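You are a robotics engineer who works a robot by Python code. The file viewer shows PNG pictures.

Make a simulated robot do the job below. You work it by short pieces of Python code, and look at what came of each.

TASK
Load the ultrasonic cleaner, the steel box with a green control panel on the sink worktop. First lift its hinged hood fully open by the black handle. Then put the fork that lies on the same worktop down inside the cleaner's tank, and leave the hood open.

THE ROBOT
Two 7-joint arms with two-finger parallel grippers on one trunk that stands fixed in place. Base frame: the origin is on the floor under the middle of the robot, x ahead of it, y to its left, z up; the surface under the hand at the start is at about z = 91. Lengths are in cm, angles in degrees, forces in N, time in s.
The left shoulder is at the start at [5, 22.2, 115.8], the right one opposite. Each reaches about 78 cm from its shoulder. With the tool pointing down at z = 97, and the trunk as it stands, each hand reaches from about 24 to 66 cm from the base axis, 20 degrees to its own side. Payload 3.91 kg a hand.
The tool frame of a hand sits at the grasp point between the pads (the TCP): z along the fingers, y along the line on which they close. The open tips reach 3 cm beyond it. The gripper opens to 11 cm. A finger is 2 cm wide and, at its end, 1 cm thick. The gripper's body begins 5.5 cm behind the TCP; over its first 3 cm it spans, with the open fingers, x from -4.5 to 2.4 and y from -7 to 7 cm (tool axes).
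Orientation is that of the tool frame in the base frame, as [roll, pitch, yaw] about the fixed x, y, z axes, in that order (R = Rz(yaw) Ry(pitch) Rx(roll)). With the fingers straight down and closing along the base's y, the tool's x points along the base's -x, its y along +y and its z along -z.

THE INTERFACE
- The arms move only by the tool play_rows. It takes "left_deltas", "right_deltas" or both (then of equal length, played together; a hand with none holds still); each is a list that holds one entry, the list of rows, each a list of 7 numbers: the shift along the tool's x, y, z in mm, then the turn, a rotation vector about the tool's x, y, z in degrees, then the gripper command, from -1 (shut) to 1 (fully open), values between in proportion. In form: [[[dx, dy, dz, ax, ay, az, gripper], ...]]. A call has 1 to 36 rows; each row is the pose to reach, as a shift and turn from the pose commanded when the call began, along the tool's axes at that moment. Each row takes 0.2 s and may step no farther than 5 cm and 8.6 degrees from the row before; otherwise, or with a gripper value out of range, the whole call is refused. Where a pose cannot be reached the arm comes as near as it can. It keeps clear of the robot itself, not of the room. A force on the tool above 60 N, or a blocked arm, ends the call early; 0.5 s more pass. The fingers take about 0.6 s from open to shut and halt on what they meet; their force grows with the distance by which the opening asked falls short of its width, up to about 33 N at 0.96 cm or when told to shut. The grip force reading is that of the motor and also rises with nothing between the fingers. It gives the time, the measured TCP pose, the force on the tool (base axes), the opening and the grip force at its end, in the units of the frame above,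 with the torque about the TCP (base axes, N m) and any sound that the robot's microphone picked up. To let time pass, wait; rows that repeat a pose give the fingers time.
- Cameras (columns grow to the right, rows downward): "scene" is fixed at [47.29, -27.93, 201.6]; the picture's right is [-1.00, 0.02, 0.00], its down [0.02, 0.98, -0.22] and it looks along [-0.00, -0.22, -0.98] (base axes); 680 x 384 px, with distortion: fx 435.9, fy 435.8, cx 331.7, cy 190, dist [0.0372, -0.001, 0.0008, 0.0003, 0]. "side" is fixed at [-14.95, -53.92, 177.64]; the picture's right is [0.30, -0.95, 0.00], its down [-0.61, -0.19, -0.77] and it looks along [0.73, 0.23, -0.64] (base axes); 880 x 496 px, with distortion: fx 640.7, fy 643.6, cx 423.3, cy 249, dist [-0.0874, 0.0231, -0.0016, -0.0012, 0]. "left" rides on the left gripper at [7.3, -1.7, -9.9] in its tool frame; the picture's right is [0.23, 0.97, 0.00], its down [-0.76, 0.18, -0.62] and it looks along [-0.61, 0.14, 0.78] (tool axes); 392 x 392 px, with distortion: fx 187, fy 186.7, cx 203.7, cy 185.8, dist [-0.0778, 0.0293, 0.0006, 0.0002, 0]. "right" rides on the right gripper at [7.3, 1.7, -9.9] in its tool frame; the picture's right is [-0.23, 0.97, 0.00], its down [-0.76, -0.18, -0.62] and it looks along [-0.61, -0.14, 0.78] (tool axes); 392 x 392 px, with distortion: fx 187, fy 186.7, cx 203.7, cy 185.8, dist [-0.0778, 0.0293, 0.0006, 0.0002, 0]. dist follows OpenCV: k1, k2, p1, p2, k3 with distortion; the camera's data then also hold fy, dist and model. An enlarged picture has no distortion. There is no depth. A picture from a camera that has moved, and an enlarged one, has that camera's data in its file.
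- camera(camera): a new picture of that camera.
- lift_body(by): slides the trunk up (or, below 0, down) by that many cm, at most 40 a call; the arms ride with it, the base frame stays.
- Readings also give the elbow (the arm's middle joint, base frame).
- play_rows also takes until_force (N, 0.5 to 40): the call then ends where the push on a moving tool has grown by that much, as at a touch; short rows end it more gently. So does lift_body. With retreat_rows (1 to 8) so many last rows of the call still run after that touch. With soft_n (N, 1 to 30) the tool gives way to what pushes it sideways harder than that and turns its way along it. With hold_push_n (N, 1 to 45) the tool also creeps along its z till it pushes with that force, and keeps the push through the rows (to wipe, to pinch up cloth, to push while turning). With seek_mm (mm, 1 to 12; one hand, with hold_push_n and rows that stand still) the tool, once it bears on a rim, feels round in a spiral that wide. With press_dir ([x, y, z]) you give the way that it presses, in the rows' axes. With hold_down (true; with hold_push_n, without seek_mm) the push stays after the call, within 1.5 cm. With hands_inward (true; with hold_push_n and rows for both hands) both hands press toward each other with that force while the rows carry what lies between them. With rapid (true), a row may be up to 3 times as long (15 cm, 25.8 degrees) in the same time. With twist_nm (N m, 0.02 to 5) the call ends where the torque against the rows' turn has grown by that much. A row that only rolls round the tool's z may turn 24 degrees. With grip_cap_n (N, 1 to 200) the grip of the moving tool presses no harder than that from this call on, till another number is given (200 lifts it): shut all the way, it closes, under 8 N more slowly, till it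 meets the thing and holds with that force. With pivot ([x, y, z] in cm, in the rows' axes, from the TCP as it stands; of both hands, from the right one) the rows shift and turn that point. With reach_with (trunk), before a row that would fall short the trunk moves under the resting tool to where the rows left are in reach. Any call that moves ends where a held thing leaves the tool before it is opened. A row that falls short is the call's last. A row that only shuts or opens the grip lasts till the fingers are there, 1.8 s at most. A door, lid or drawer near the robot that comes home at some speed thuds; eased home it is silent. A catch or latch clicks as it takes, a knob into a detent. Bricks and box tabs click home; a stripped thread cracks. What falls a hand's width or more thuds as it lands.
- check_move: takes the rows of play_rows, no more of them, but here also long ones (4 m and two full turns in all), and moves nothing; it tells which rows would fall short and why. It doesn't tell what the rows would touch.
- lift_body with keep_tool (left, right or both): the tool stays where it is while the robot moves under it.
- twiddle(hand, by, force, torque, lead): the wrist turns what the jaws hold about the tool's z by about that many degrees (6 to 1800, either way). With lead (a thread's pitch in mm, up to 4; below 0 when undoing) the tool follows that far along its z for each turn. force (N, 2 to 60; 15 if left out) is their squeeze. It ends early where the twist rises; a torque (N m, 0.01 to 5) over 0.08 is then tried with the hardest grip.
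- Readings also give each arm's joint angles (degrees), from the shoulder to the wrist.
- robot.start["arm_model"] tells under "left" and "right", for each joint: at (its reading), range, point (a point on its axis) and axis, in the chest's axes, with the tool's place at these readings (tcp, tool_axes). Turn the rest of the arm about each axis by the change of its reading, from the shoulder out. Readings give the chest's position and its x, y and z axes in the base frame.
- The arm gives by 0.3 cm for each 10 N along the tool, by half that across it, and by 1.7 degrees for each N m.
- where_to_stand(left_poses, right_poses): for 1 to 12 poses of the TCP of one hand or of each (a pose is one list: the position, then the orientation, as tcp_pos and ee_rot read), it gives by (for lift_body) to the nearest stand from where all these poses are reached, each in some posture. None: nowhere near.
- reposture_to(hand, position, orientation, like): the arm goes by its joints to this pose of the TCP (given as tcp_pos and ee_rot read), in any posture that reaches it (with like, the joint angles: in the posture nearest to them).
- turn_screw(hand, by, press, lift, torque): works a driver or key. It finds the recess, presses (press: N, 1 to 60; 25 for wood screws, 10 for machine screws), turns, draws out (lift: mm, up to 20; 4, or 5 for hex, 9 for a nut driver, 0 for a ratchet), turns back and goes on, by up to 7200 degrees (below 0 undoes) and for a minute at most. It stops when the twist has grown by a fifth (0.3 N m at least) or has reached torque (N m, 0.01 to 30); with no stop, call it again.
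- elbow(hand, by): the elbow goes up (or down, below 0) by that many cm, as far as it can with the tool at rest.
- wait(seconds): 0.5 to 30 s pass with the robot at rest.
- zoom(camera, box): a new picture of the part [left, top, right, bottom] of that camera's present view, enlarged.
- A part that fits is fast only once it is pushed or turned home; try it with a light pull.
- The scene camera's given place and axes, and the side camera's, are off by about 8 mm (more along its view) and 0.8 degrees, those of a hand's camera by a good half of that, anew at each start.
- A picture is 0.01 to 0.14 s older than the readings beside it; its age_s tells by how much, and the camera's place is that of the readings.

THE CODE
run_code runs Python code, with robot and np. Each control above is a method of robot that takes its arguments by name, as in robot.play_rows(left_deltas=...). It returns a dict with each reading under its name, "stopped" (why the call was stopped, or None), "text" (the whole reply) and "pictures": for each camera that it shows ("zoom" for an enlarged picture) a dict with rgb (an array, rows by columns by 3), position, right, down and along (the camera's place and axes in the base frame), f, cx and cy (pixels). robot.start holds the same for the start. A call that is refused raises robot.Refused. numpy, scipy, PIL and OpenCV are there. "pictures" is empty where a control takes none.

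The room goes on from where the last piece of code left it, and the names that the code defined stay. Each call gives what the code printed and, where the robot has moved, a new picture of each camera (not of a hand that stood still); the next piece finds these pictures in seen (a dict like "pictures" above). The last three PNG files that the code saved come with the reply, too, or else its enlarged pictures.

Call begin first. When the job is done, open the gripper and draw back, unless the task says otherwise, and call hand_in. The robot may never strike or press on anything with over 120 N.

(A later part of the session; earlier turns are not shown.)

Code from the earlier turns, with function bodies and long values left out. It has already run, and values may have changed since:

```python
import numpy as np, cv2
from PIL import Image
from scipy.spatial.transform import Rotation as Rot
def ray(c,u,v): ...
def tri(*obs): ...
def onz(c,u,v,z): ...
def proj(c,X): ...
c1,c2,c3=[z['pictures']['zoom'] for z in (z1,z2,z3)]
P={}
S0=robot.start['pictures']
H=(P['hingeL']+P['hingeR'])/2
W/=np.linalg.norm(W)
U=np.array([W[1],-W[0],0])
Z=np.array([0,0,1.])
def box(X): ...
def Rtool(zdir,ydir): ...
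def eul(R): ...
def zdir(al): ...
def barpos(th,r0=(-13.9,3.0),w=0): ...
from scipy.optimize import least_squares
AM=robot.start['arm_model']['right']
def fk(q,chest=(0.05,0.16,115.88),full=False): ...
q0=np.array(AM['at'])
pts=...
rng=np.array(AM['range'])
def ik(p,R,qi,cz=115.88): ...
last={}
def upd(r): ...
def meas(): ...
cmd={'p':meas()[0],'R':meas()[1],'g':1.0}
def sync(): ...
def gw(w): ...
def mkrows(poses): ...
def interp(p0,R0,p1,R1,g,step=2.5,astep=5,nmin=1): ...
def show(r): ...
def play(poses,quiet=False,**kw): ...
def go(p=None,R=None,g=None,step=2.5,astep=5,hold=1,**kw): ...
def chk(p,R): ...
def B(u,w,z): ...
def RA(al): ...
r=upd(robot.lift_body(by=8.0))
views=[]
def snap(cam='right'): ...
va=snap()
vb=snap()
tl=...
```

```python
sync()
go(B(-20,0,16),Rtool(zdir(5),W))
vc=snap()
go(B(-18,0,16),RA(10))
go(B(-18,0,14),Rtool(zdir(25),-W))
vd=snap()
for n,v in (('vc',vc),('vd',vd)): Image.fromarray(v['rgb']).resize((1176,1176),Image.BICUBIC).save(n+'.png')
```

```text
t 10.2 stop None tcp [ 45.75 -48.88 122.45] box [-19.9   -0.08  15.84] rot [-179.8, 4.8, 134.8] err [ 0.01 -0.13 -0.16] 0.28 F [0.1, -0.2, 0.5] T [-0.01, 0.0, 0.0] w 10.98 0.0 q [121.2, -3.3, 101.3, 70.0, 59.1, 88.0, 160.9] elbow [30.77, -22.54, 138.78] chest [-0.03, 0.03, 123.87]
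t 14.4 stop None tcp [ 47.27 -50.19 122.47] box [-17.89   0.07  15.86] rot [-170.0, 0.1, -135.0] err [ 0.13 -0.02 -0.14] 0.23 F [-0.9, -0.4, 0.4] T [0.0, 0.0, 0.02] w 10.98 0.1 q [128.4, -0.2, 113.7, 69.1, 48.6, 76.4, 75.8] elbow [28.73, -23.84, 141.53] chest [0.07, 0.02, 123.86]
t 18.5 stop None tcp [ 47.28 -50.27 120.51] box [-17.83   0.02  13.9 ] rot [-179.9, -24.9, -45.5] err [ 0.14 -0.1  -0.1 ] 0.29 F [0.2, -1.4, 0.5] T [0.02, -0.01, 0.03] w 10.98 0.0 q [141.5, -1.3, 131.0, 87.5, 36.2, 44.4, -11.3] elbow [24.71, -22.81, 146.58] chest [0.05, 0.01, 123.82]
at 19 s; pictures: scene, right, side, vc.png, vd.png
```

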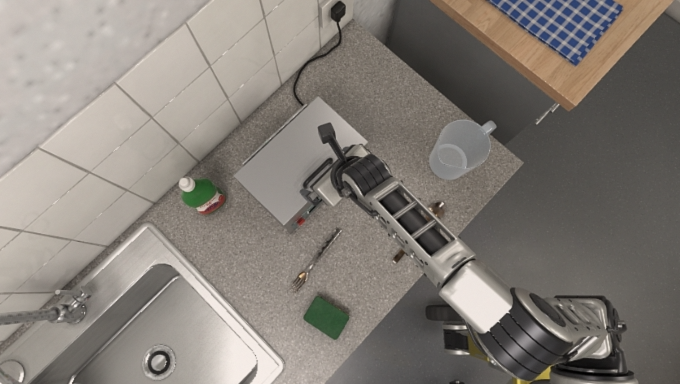

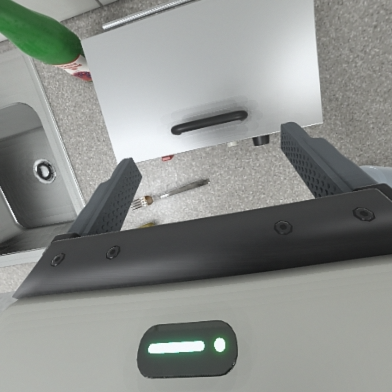

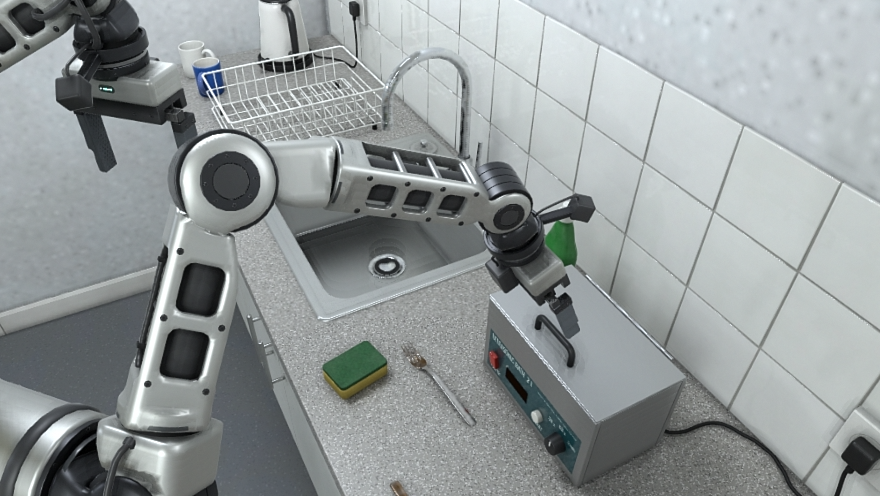

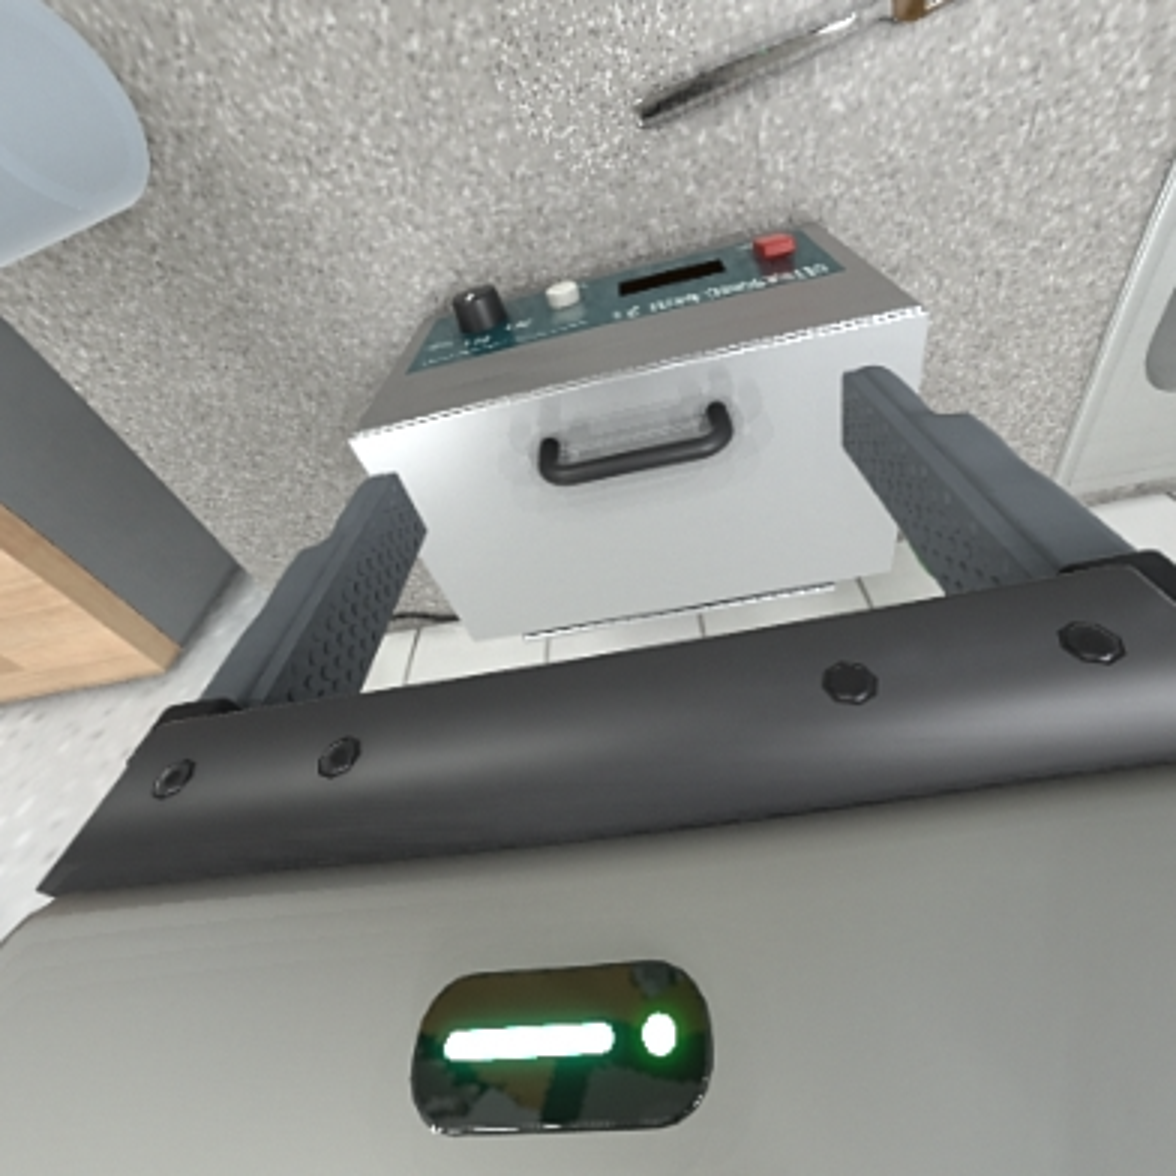

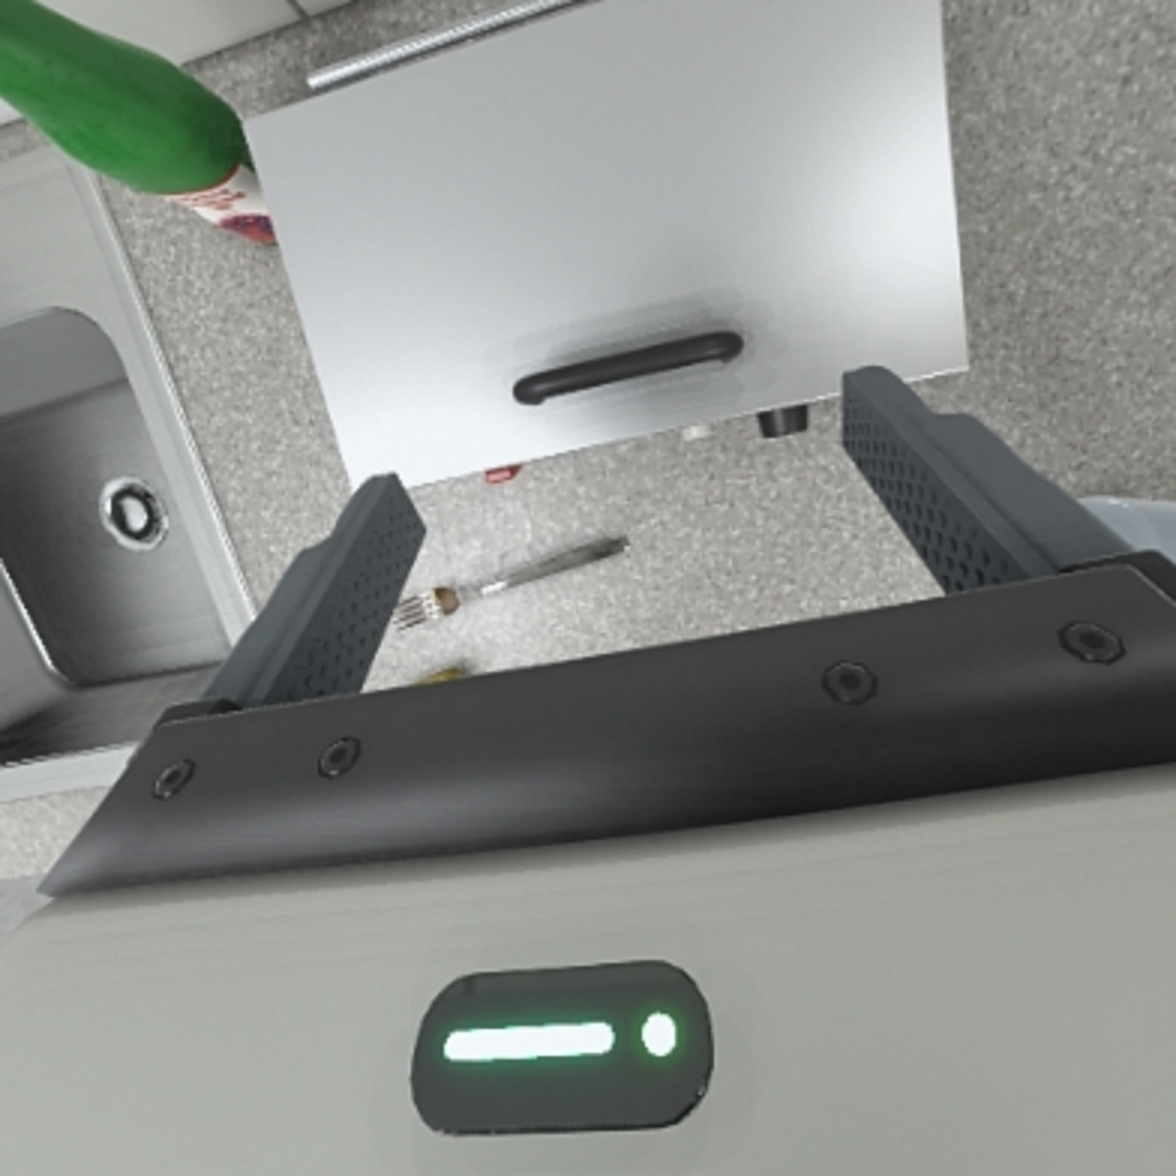

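```python
v0=dict(S0['right']);v0['pose']=(np.array(robot.start['right_tcp_pos']),Rot.from_euler('xyz',robot.start['right_ee_rot'],degrees=True).as_matrix())
d3=lambda u,v:((u+.5)/3-.5,(v+.5)/3-.5)
OB=[]
def add(c,kind,d,s=True):
    for k,uv in d.items(): OB.append((c,kind,k,d3(*uv) if s else uv))
add(v0,'h',dict(FL=(724,570),FR=(438,416),hfootL=(620,545),hfootR=(535,503),fend=(668,367)))
add(va,'h',dict(FL=(659,476),BL=(459,488),BR=(265,52),hfootL=(589,345),hfootR=(550,198),hingeL=(438,454),hingeR=(295,135),fend=(776,240),ftip=(813,462)))
add(vb,'h',dict(FL=(717,583),BL=(462,567),hfootL=(630,422),hfootR=(585,214),hingeL=(436,524),hingeR=(236,121),fend=(888,265)))
add(vc,'h',dict(FL=(927,313),FR=(350,440),BR=(474,641),BL=(891,570),hfootL=(716,410),hfootR=(549,445),hingeL=(834,587),hingeR=(525,636),fend=(640,113)))
add(vd,'h',dict(BL=(243,122),FR=(968,369),hingeL=(308,79),fend=(628,543),ftip=(396,615)))
for k,(a,b) in pts.items() if isinstance(pts,dict) else {'FL':((290,339),(244,89)),'FR':((486,145),(459,342)),'BR':((370,37),(640,257)),'BL':((174,222),(405,29)),'hfootL':((340,248),(339,152)),'hfootR':((400,191),(404,226)),'hingeL':((196,193),(435,51)),'hingeR':((342,58),(611,217))}.items():
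    add(c1,'sc',{k:a},False);add(c2,'si',{k:b},False)
add(c3,'sc',dict(fend=(369,88),ftip=(217,292)),False);add(c2,'si',dict(fend=(212,346),ftip=(78,184)),False)
names=sorted({o[2] for o in OB})
P['fend']=np.array([45.3,-43.1,90.2]);P['ftip']=np.array([57.3,-27.4,91])
def corr(c,x):
    M=np.c_[c['right'],c['down'],c['along']];M2=M@Rot.from_rotvec(np.radians(x[3:])).as_matrix()
    o=dict(c);o['position']=np.array(c['position'])+M@x[:3];o['right'],o['down'],o['along']=M2.T;return o
ki={'h':0,'sc':1,'si':2}
def res(x):
    r=[]
    for c,kind,k,uv in OB:
        i=names.index(k);cc=corr(c,x[6*ki[kind]:6*ki[kind]+6])
        r+=list((proj(cc,x[18+3*i:21+3*i])-uv)/(0.7 if kind=='h' else 1.5))
    r+=list(x[:6]/np.array([.3,.3,.3,.4,.4,.4]))+list(x[6:18]/0.7)
    return np.array(r)
x0=np.r_[np.zeros(18),np.concatenate([P[k] for k in names])]
s=least_squares(res,x0,loss='soft_l1');CAL={k:s.x[6*i:6*i+6] for k,i in ki.items()};print(CAL,np.sqrt(np.mean(s.fun**2)))
Q={k:s.x[18+3*i:21+3*i] for i,k in enumerate(names)}
H=(Q['hingeL']+Q['hingeR'])/2
W=Q['FL']-Q['FR']+Q['BL']-Q['BR']+Q['hingeL']-Q['hingeR'];W[2]=0;W/=np.linalg.norm(W);U=np.array([W[1],-W[0],0])
print(H,U,W)
for k in Q: print(k,Q[k],box(Q[k]))
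ch=lambda c:corr(c,CAL['h']);csc=lambda c:corr(c,CAL['sc']);csi=lambda c:corr(c,CAL['si'])
bo=[(va,(541,235)),(va,(572,345)),(vb,(562,270)),(vb,(603,425)),(vc,(580,472)),(vc,(695,449)),(vd,(560,381)),(vd,(700,349))]
def rb(x):
    r=[]
    for c,uv in bo:
        p,d=ray(ch(c),*d3(*uv));n=np.cross(d,W);n/=np.linalg.norm(n);r.append(n@(B(x[0],0,x[1])-p))
    return r
sb=least_squares(rb,[-14,2.6]);print('bar',sb.x,sb.fun)
print('shoulder',box([5,-22.2,123.8]))
```

```text
{'h': array([-0.04,  0.2 ,  0.72, -0.39,  0.09,  0.15]), 'sc': array([-0.17, -0.54, -0.41,  0.39,  0.04,  0.09]), 'si': array([-0.24,  0.26,  0.19,  0.37,  0.16, -0.37])} 0.659230213865639
[ 59.67 -63.27 107.9 ] [ 0.7  -0.71  0.  ] [0.71 0.7  0.  ]
BL [ 68.77 -53.52 107.97] [-0.53 13.32  0.08]
BR [ 49.81 -72.38 107.58] [ -0.45 -13.41  -0.32]
FL [ 57.62 -42.25 107.79] [-16.38  13.33  -0.11]
FR [ 38.67 -60.96 107.62] [-16.4  -13.31  -0.28]
fend [ 45.16 -43.7   90.82] [-24.11   3.45 -17.08]
ftip [ 57.32 -28.21  91.84] [-26.58  22.98 -16.06]
hfootL [ 52.88 -50.67 107.86] [-13.73   4.03  -0.04]
hfootR [ 47.08 -56.27 107.94] [-13.82  -4.03   0.05]
hingeL [ 66.8  -56.25 108.01] [ 0.03 10.    0.11]
hingeR [ 52.53 -70.28 107.79] [ -0.03 -10.    -0.11]
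bar [-13.78   2.73] [ 0.04  0.08  0.05  0.06 -0.08 -0.09 -0.04 -0.04]
shoulder [-67.64 -10.    15.9 ]
at 19 s; pictures: none, as the robot has not moved
```

```python
def intool(c):
    p,R=c['pose'];o=dict(c);o['position']=R.T@(c['position']-p)
    for k in('right','down','along'):o[k]=R.T@c[k]
    return o
ct=intool(ch(vd));ct0=intool(vd);print(ct['position'],ct0['position'])
def onax(c,uv,ax,val):
    p,d=ray(c,*d3(*uv));return p+d*(val-p[ax])/d[ax]
for cc in (ct,ct0):
    print('pad corners R',[onax(cc,uv,1,5.49) for uv in ((843,374),(843,445),(945,595),(1010,585))])
    print('pad corners L',[onax(cc,uv,1,-5.49) for uv in ((396,474),(426,529),(362,690),(268,700))])
    print('outer R',[onax(cc,uv,0,0.7) for uv in ((883,367),(915,395),(935,414),(968,414),(1030,465),(1130,552))])
    print('outer L',[onax(cc,uv,0,0.7) for uv in ((368,478),(340,515),(322,543),(302,550),(262,605),(202,700))])
go(B(-19,-1,16),RA(10))
z=robot.zoom(camera='side',box=[440,170,620,350])
z=robot.zoom(camera='side',box=[50,60,220,190])
z=robot.zoom(camera='right',box=[260,100,392,232])
```

```text
[ 6.78  1.5  -9.32] [ 7.36  1.68 -9.76]
pad corners R [array([1.25, 5.49, 2.79]), array([-0.52,  5.49,  2.71]), array([-0.52,  5.49, -2.61]), array([ 1.  ,  5.49, -4.02])]
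pad corners L [array([ 1.05, -5.49,  3.01]), array([-0.75, -5.49,  3.04]), array([-0.89, -5.49, -2.32]), array([ 1.01, -5.49, -3.98])]
outer R [array([0.7 , 6.83, 3.92]), array([0.7 , 6.87, 2.19]), array([0.7 , 6.86, 1.22]), array([0.7 , 7.41, 0.97]), array([ 0.7 ,  7.45, -1.1 ]), array([ 0.7 ,  7.43, -3.51])]
outer L [array([ 0.7 , -6.82,  3.91]), array([ 0.7 , -6.95,  2.16]), array([ 0.7 , -6.93,  0.99]), array([ 0.7 , -7.42,  0.86]), array([ 0.7 , -7.49, -1.  ]), array([ 0.7 , -7.37, -3.46])]
pad corners R [array([2.15, 5.49, 1.87]), array([0.46, 5.49, 1.81]), array([ 0.44,  5.49, -3.3 ]), array([ 1.88,  5.49, -4.65])]
pad corners L [array([ 1.57, -5.49,  2.91]), array([-0.27, -5.49,  2.95]), array([-0.47, -5.49, -2.53]), array([ 1.47, -5.49, -4.25])]
outer R [array([0.7 , 7.6 , 5.05]), array([0.7 , 7.64, 3.09]), array([0.7 , 7.63, 2.  ]), array([0.7 , 8.23, 1.72]), array([ 0.7 ,  8.26, -0.6 ]), array([ 0.7 ,  8.23, -3.29])]
outer L [array([ 0.7 , -7.58,  4.98]), array([ 0.7 , -7.69,  3.  ]), array([ 0.7 , -7.66,  1.69]), array([ 0.7 , -8.2 ,  1.55]), array([ 0.7 , -8.25, -0.53]), array([ 0.7 , -8.09, -3.27])]
t 22.7 stop None tcp [ 45.71 -50.47 123.82] box [-18.91  -0.93  15.92] rot [-170.0, 0.1, -135.5] err [ 0.12 -0.01 -0.08] 0.2 F [1.0, -0.4, -0.2] T [0.02, 0.04, -0.01] w 10.98 0.2 q [130.4, -0.9, 111.9, 71.3, 48.1, 77.5, 74.1] elbow [28.42, -23.42, 142.67] chest [-0.05, -0.06, 123.92]
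at 23 s; pictures: scene, right, side, 116_zoom.png, 117_zoom.png, 118_zoom.png
```

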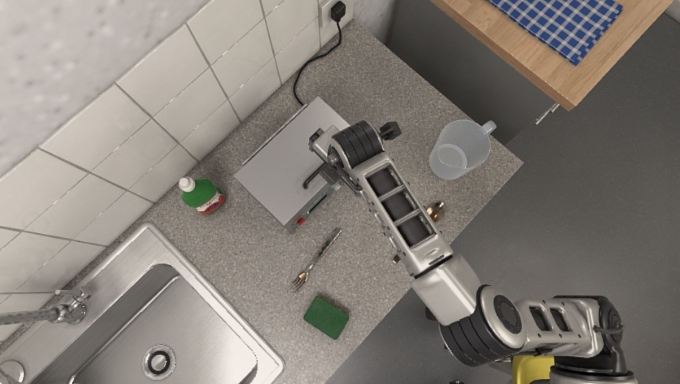

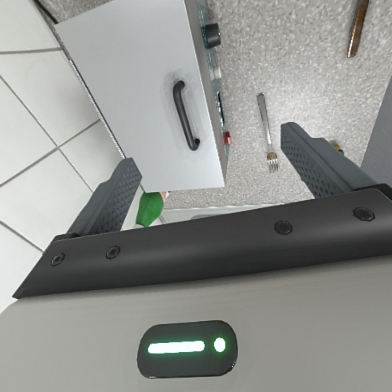

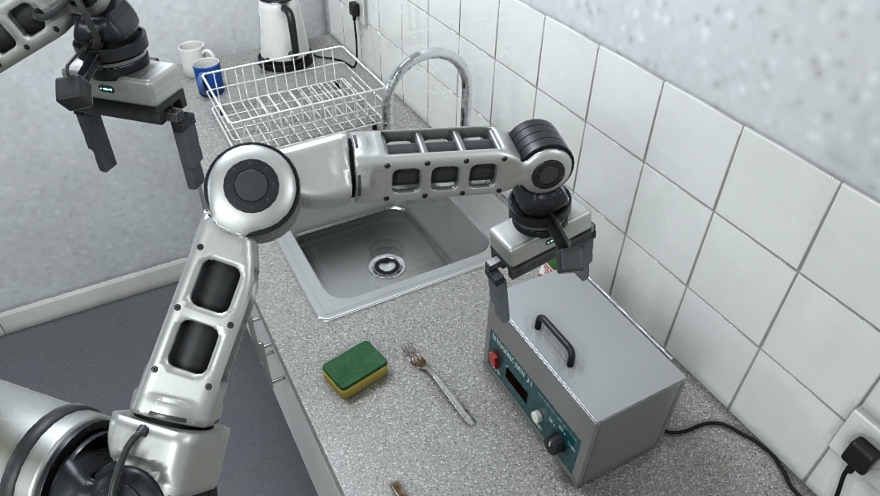

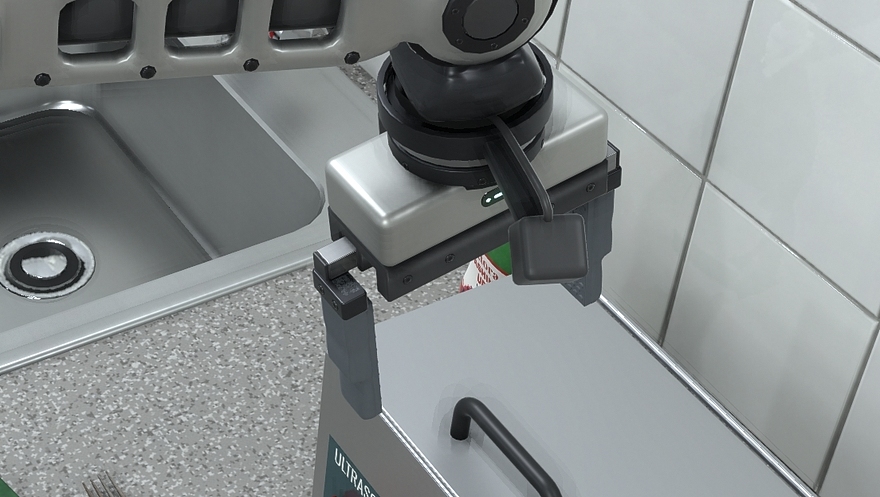

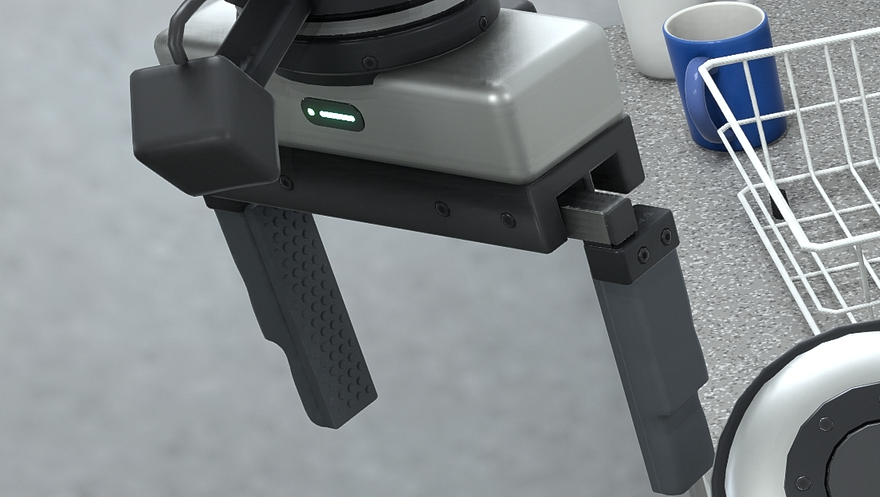

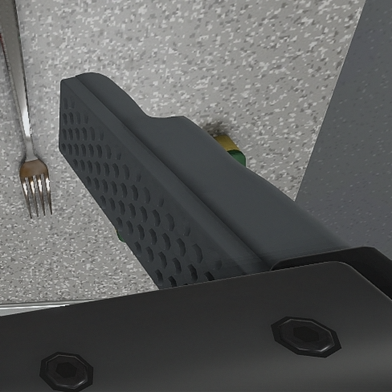

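```python
BAR=(-13.78,2.73);WG=-1.0
def gp(th,al,d=2.0,off=0):
    R=RA(al);return barpos(th,BAR,WG)-d*R[:,2]+off*R[:,1],R
p,R=gp(0,30,7.0);go(p,R,gw(3.0),hold=3)
p,R=gp(0,30,4.2);go(p,R,step=1,hold=2)
def over(c,pts_,name,scale=3,cal=ch):
    im=cv2.resize(np.ascontiguousarray(c['rgb']),None,fx=scale,fy=scale,interpolation=cv2.INTER_CUBIC);cc=cal(c)
    for X in pts_:
        u,v=(proj(cc,X)+.5)*scale-.5
        if abs(u)<1e4 and abs(v)<1e4: cv2.circle(im,(int(round(u)),int(round(v))),3,(255,0,0),-1)
    Image.fromarray(im).save(name)
def hoodpts(th):
    return [barpos(th,BAR,w) for w in (-3,-1,1,3)]+[barpos(th,(-16.4,-0.1),w) for w in np.linspace(-13.35,13.35,9)]+[barpos(th,(-13.78,0),w) for w in (-4.03,4.03)]
def tippts(c):
    p,R=c['pose'];h=last['right_grip_width']/2
    return [p+R@np.array([x,y,3.0]) for x in(-.9,.9) for y in (-h,h)]
v=snap();over(v,hoodpts(0)+tippts(v),'a.png')
z=robot.zoom(camera='side',box=[480,250,640,400]);over(z['pictures']['zoom'],hoodpts(0)+tippts(v),'b.png',1,csi)
```

```text
t 24.1 stop None tcp [ 46.9  -51.8  116.29] box [-17.13  -1.02   8.39] rot [-150.4, -0.3, -135.5] err [ 0.1  -0.12 -0.4 ] 0.53 F [0.0, -0.8, 0.3] T [-0.03, 0.04, -0.01] w 3.04 0.0 q [129.8, -7.0, 120.4, 93.5, 64.7, 42.0, 58.6] elbow [28.56, -20.76, 141.83] chest [-0.0, 0.04, 123.75]
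t 25.2 stop None tcp [ 47.86 -52.77 114.11] box [-15.76  -1.01   6.21] rot [-150.0, 0.2, -135.4] err [ 0.07 -0.09 -0.16] 0.21 F [0.6, -0.3, 0.9] T [0.01, 0.0, 0.05] w 3.04 0.1 q [127.0, -4.1, 122.1, 91.2, 67.0, 39.6, 57.2] elbow [29.57, -21.91, 140.69] chest [-0.03, 0.06, 123.75]
at 25 s; pictures: scene, right, side, a.png, b.png
```

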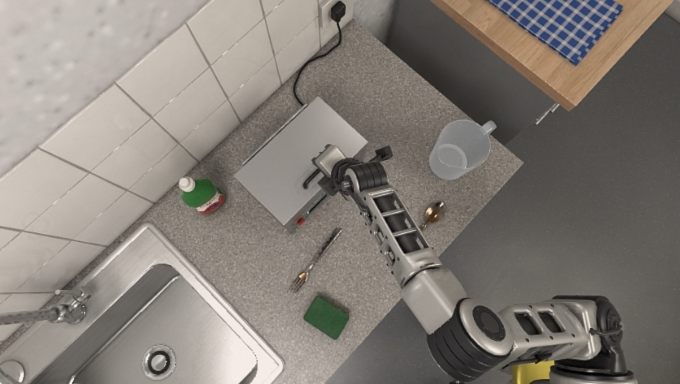

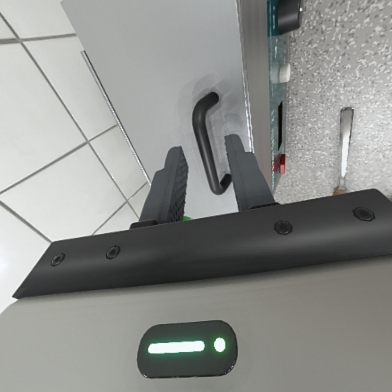

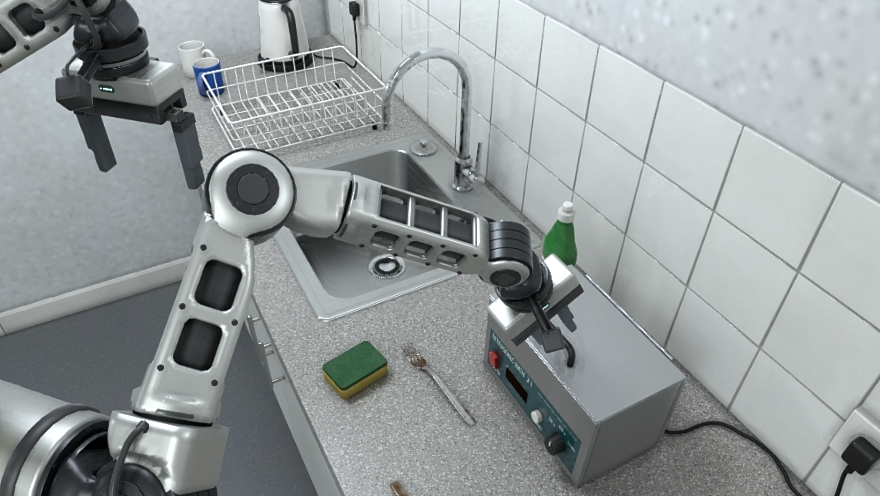

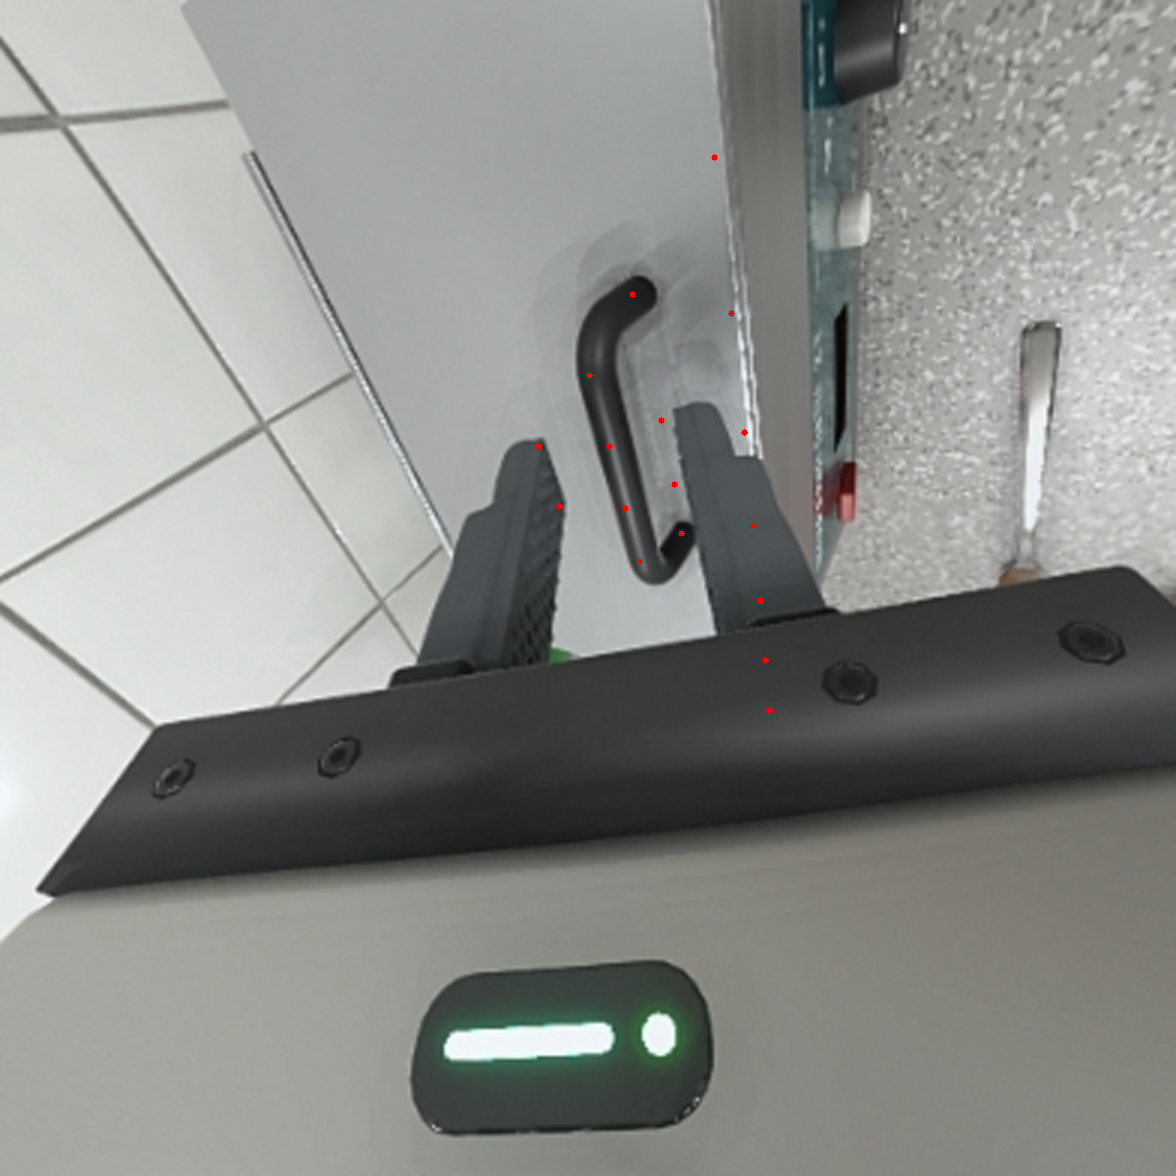

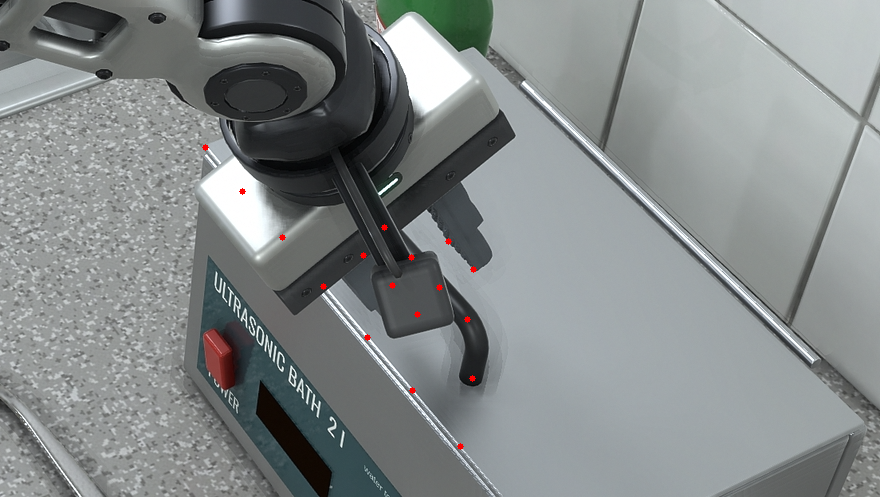

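```python
r=upd(robot.wait(seconds=1.0));F0=np.array(r['right_ft_force']);T0=np.array(r['right_ft_torque']);print(F0,T0)
p,R=gp(0,30,1.95);go(p,R,step=0.5,hold=2,until_force=4)
r=play([(cmd['p'],cmd['R'],-1.0)]*8,grip_cap_n=10)
v=snap();over(v,hoodpts(0)+tippts(v),'a.png')
```

```text
[ 0.   0.2 -0.4] [0.01 0.03 0.  ]
t 27.8 stop None tcp [ 48.64 -53.54 112.29] box [-14.67  -1.     4.39] rot [-150.2, 0.2, -135.5] err [ 0.06 -0.06 -0.03] 0.33 F [-0.8, 0.0, 0.3] T [-0.01, 0.01, -0.01] w 3.04 0.0 q [124.3, -1.9, 123.2, 88.7, 68.4, 38.2, 57.0] elbow [30.18, -23.18, 139.67] chest [-0.01, 0.06, 123.75]
t 31.0 stop None tcp [ 48.63 -53.54 112.07] box [-14.67  -1.01   4.17] rot [-150.1, 0.2, -135.6] err [ 0.05 -0.06 -0.25] 0.36 F [-0.1, 1.2, 0.1] T [0.07, -0.04, -0.08] w 0.97 19.6 q [124.3, -2.0, 123.3, 88.8, 68.5, 38.1, 57.0] elbow [30.18, -23.18, 139.67] chest [-0.01, 0.05, 123.75]
at 31 s; pictures: scene, right, side, a.png
```

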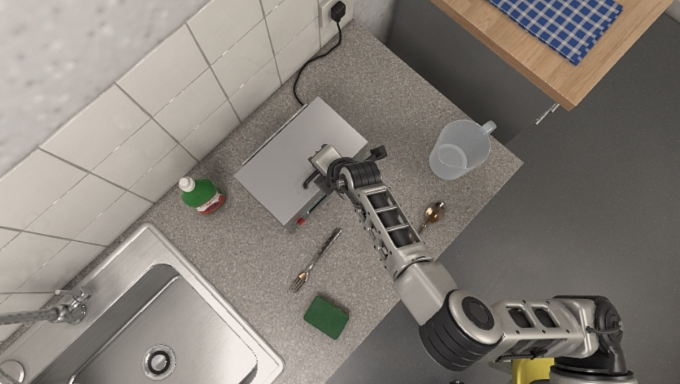

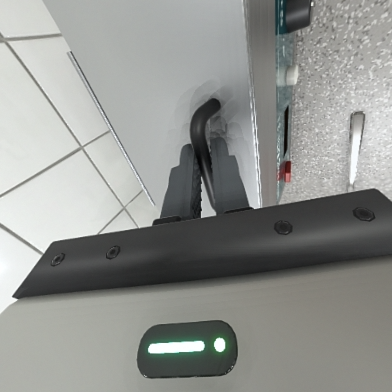

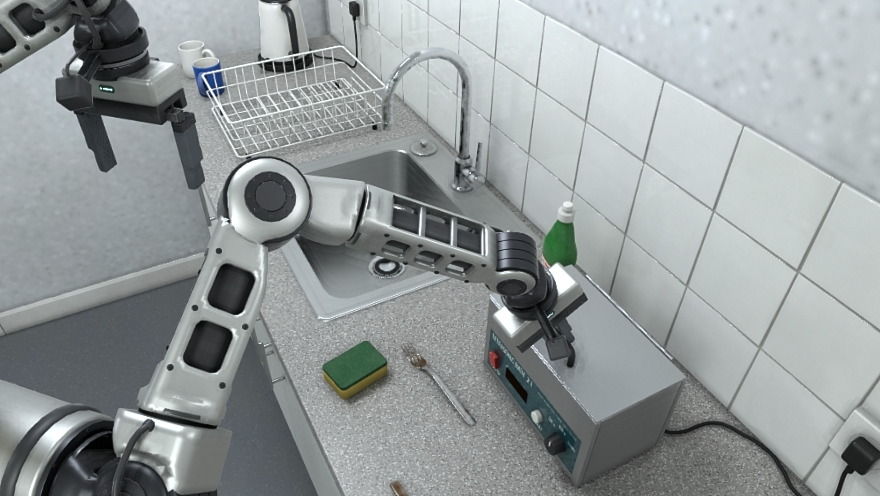

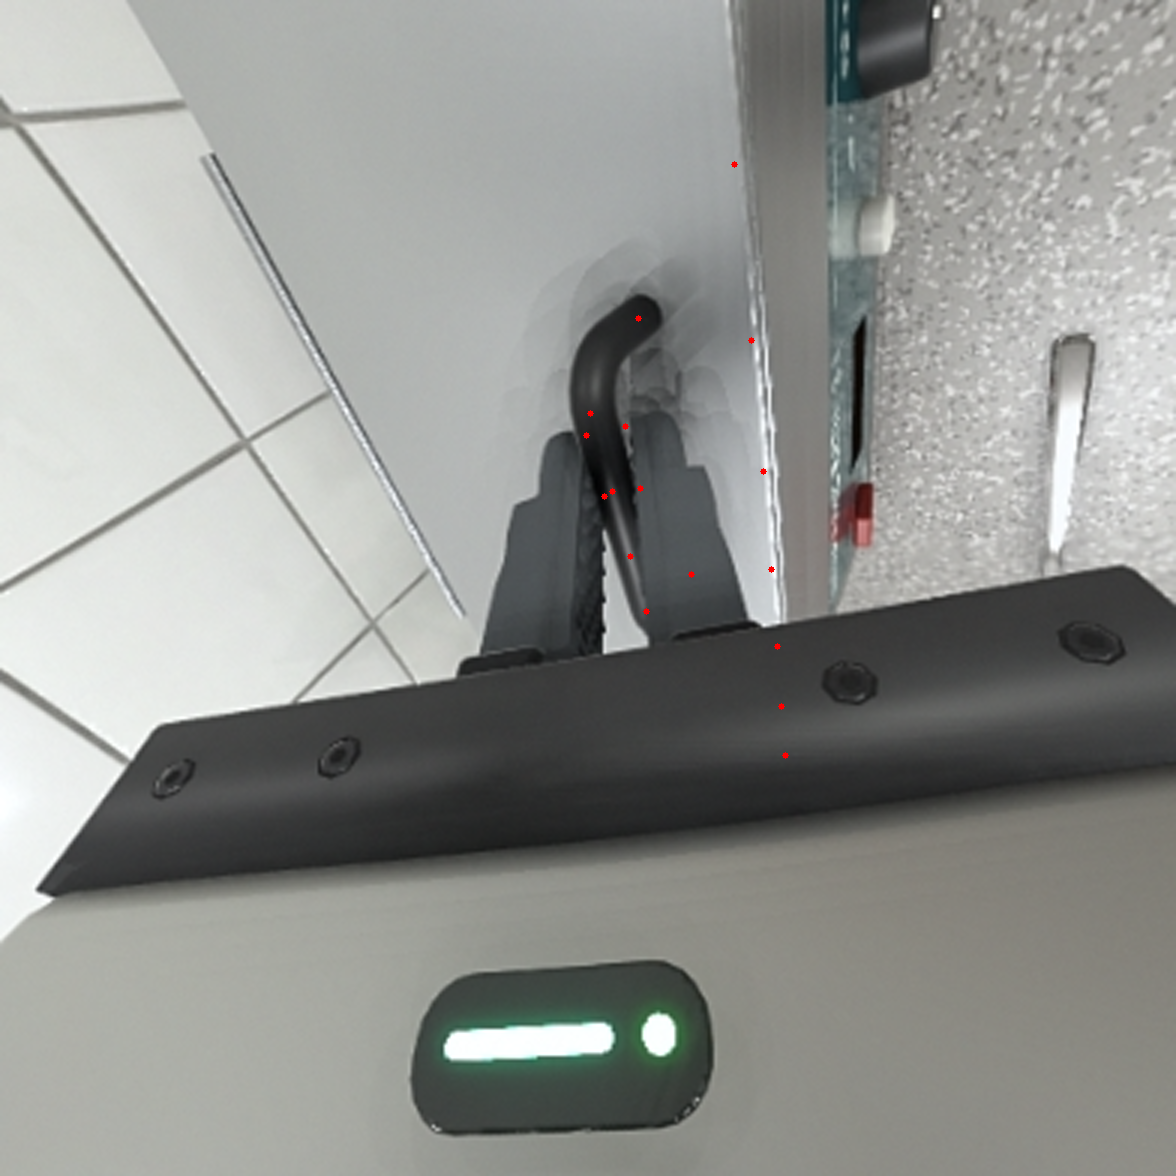

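```python
TH=0;AL=30;DD=1.95
def arc(th1,al1,d1=None,g=None,dth=2.0,hold=3,off=0,**kw):
    global TH,AL,DD
    d1=DD if d1 is None else d1;g=cmd['g'] if g is None else g
    n=int(max(1,np.ceil(abs(th1-TH)/dth),np.ceil(abs(al1-AL)/2)))
    ps=[gp(TH+(th1-TH)*i/n,AL+(al1-AL)*i/n,DD+(d1-DD)*i/n,off)+(g,) for i in range(1,n+1)]
    r=play(ps+[ps[-1]]*hold,quiet=True,**kw);TH,AL,DD=th1,al1,d1
    rep(r);return r
def rep(r):
    F=np.array(last['right_ft_force'])-F0;T=np.array(last['right_ft_torque'])-T0
    rad=barpos(TH,BAR,0)-H;rad/=np.linalg.norm(rad);tan=barpos(TH+90,BAR,0)-H;tan/=np.linalg.norm(tan)
    print('th',TH,'al',AL,'stop',r['stopped'],'Frad %.1f Ftan %.1f Fw %.1f Tw %.2f'%(F@rad,F@tan,F@W,T@W),'err',meas()[0]-cmd['p'],'w',last['right_grip_width'],last['right_grip_force'],'q',last['right_joint angles'],[r[k] for k in r if 'sound' in k])
for t in (4,10,20,30):
    r=arc(t,30,until_force=12)
    if r['stopped']:break
v=snap();over(v,hoodpts(TH)+tippts(v),'a.png')
```

```text
th 4 al 30 stop None Frad 1.0 Ftan -1.2 Fw -0.6 Tw 0.10 err [-0.01 -0.02 -0.26] w 0.97 19.8 q [124.3, -2.2, 121.9, 87.5, 67.1, 40.2, 58.8] []
th 10 al 30 stop None Frad 3.1 Ftan -1.7 Fw 0.3 Tw 0.11 err [ 0.01  0.03 -0.32] w 0.97 19.7 q [124.5, -2.2, 120.3, 85.7, 65.8, 42.4, 60.5] []
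th 20 al 30 stop None Frad 2.4 Ftan -2.3 Fw -1.1 Tw 0.10 err [-0.   -0.03 -0.23] w 0.97 19.7 q [124.5, -1.5, 117.5, 81.2, 63.4, 46.5, 63.9] []
th 30 al 30 stop None Frad 0.6 Ftan -1.6 Fw -0.9 Tw 0.15 err [ 0.07 -0.06 -0.16] w 0.97 19.9 q [123.8, 0.6, 115.0, 74.7, 61.2, 50.8, 67.6] []
at 37 s; pictures: scene, right, side, a.png
```

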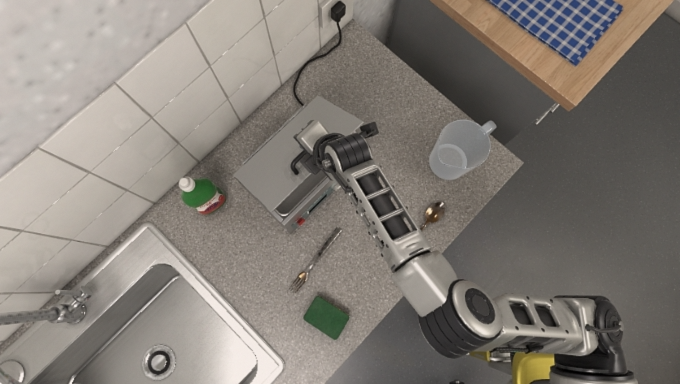

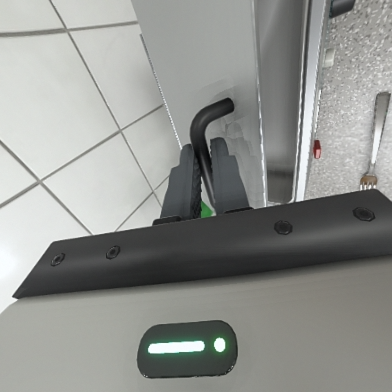

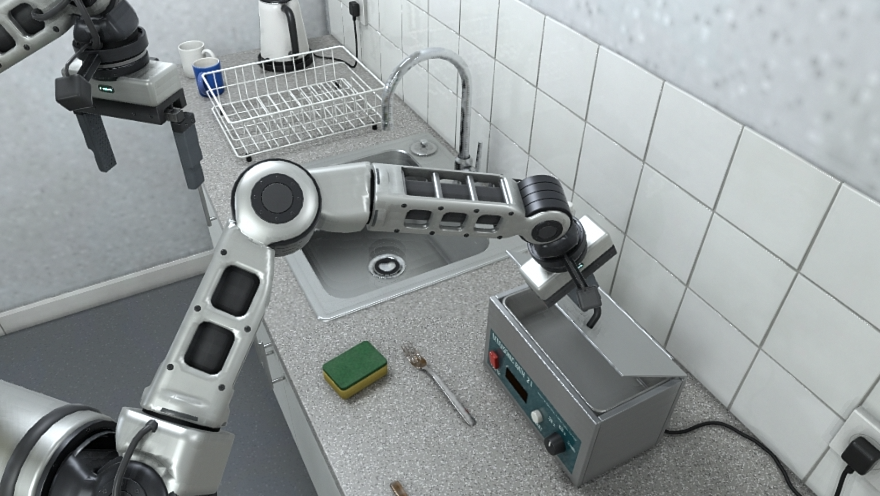

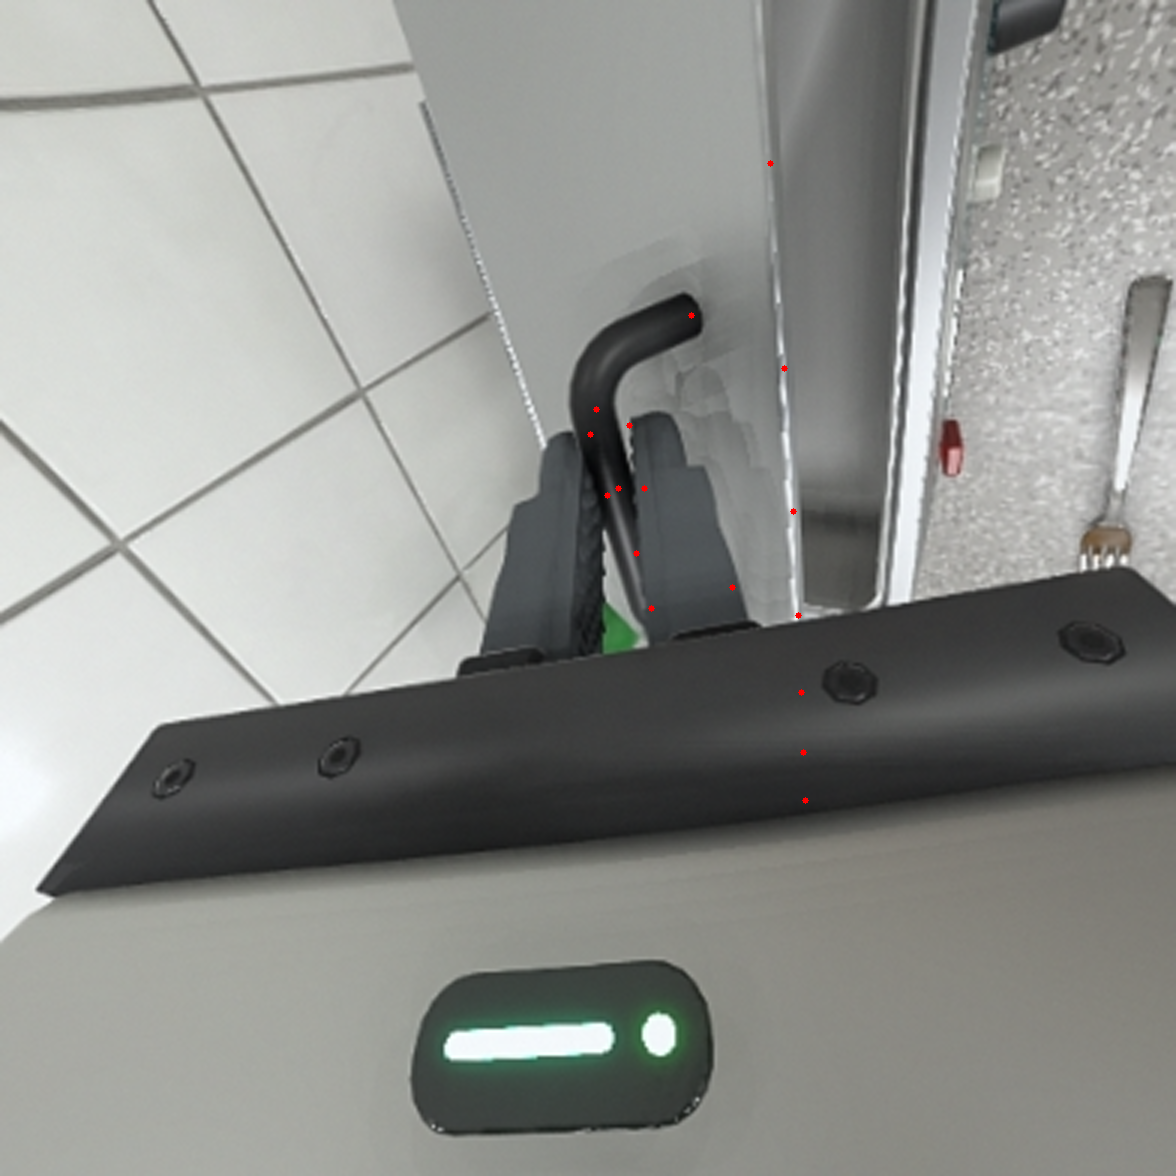

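```python
SH=np.array([4.97,-22.16,123.8])
def amin(th,d=1.95,L=57.8):
    for al in np.arange(0,80,0.5):
        p,R=gp(th,al,d)
        if np.linalg.norm(p-19*R[:,2]-SH)<L:return al
print([(t,amin(t),amin(t,L=58.4),amin(t,3.4,58.4)) for t in range(50,106,5)])
for t,a in ((42,27),(55,24)):
    r=arc(t,a,until_force=12)
    if r['stopped']:break
v=snap();over(v,hoodpts(TH)+tippts(v),'a.png')
r=play([(cmd['p'],cmd['R'],gw(1.7))]*6);rep(r)
r=upd(robot.wait(seconds=2));rep(r)
v=snap();over(v,hoodpts(TH)+tippts(v),'b.png')
```

```text
[(50, np.float64(17.5), np.float64(16.0), np.float64(16.0)), (55, np.float64(21.0), np.float64(19.0), np.float64(19.0)), (60, np.float64(24.0), np.float64(22.5), np.float64(22.0)), (65, np.float64(27.5), np.float64(26.0), np.float64(25.5)), (70, np.float64(31.0), np.float64(29.5), np.float64(28.5)), (75, np.float64(34.5), np.float64(32.5), np.float64(31.5)), (80, np.float64(38.0), np.float64(36.0), np.float64(35.0)), (85, np.float64(41.5), np.float64(39.5), np.float64(38.0)), (90, np.float64(45.0), np.float64(43.0), np.float64(41.0)), (95, np.float64(48.5), np.float64(46.5), np.float64(44.0)), (100, np.float64(52.5), np.float64(50.5), np.float64(47.5)), (105, np.float64(56.5), np.float64(54.0), np.float64(50.5))]
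th 42 al 27 stop None Frad 2.3 Ftan -0.7 Fw 0.4 Tw 0.08 err [-0.05 -0.02 -0.1 ] w 0.97 19.6 q [121.5, 5.8, 111.9, 61.5, 57.5, 59.5, 74.4] []
th 55 al 24 stop None Frad 1.1 Ftan -1.5 Fw -0.4 Tw 0.10 err [-0.05 -0.02 -0.16] w 0.97 19.9 q [117.6, 16.3, 109.9, 38.6, 54.7, 71.1, 83.9] []
t 43.0 stop None tcp [ 54.56 -59.45 122.34] box [-6.3  -0.95 14.44] rot [-156.4, -0.1, -135.5] err [ 0.15 -0.08 -0.19] 0.45 F [-1.2, -0.3, -1.3] T [0.04, 0.04, -0.02] w 1.69 0.4 q [117.5, 16.6, 110.0, 38.4, 54.8, 71.1, 83.5] elbow [30.06, -32.28, 136.07] chest [-0.01, 0.05, 123.75]
th 55 al 24 stop None Frad -0.6 Ftan -0.8 Fw -1.2 Tw 0.03 err [ 0.15 -0.08 -0.19] w 1.69 0.4 q [117.5, 16.6, 110.0, 38.4, 54.8, 71.1, 83.5] []
th 55 al 24 stop None Frad -1.3 Ftan -0.3 Fw -0.4 Tw 0.01 err [ 0.15 -0.08 -0.19] w 1.68 0.8 q [117.5, 16.6, 110.0, 38.4, 54.8, 71.1, 83.5] []
at 45 s; pictures: scene, right, side, a.png, b.png
```

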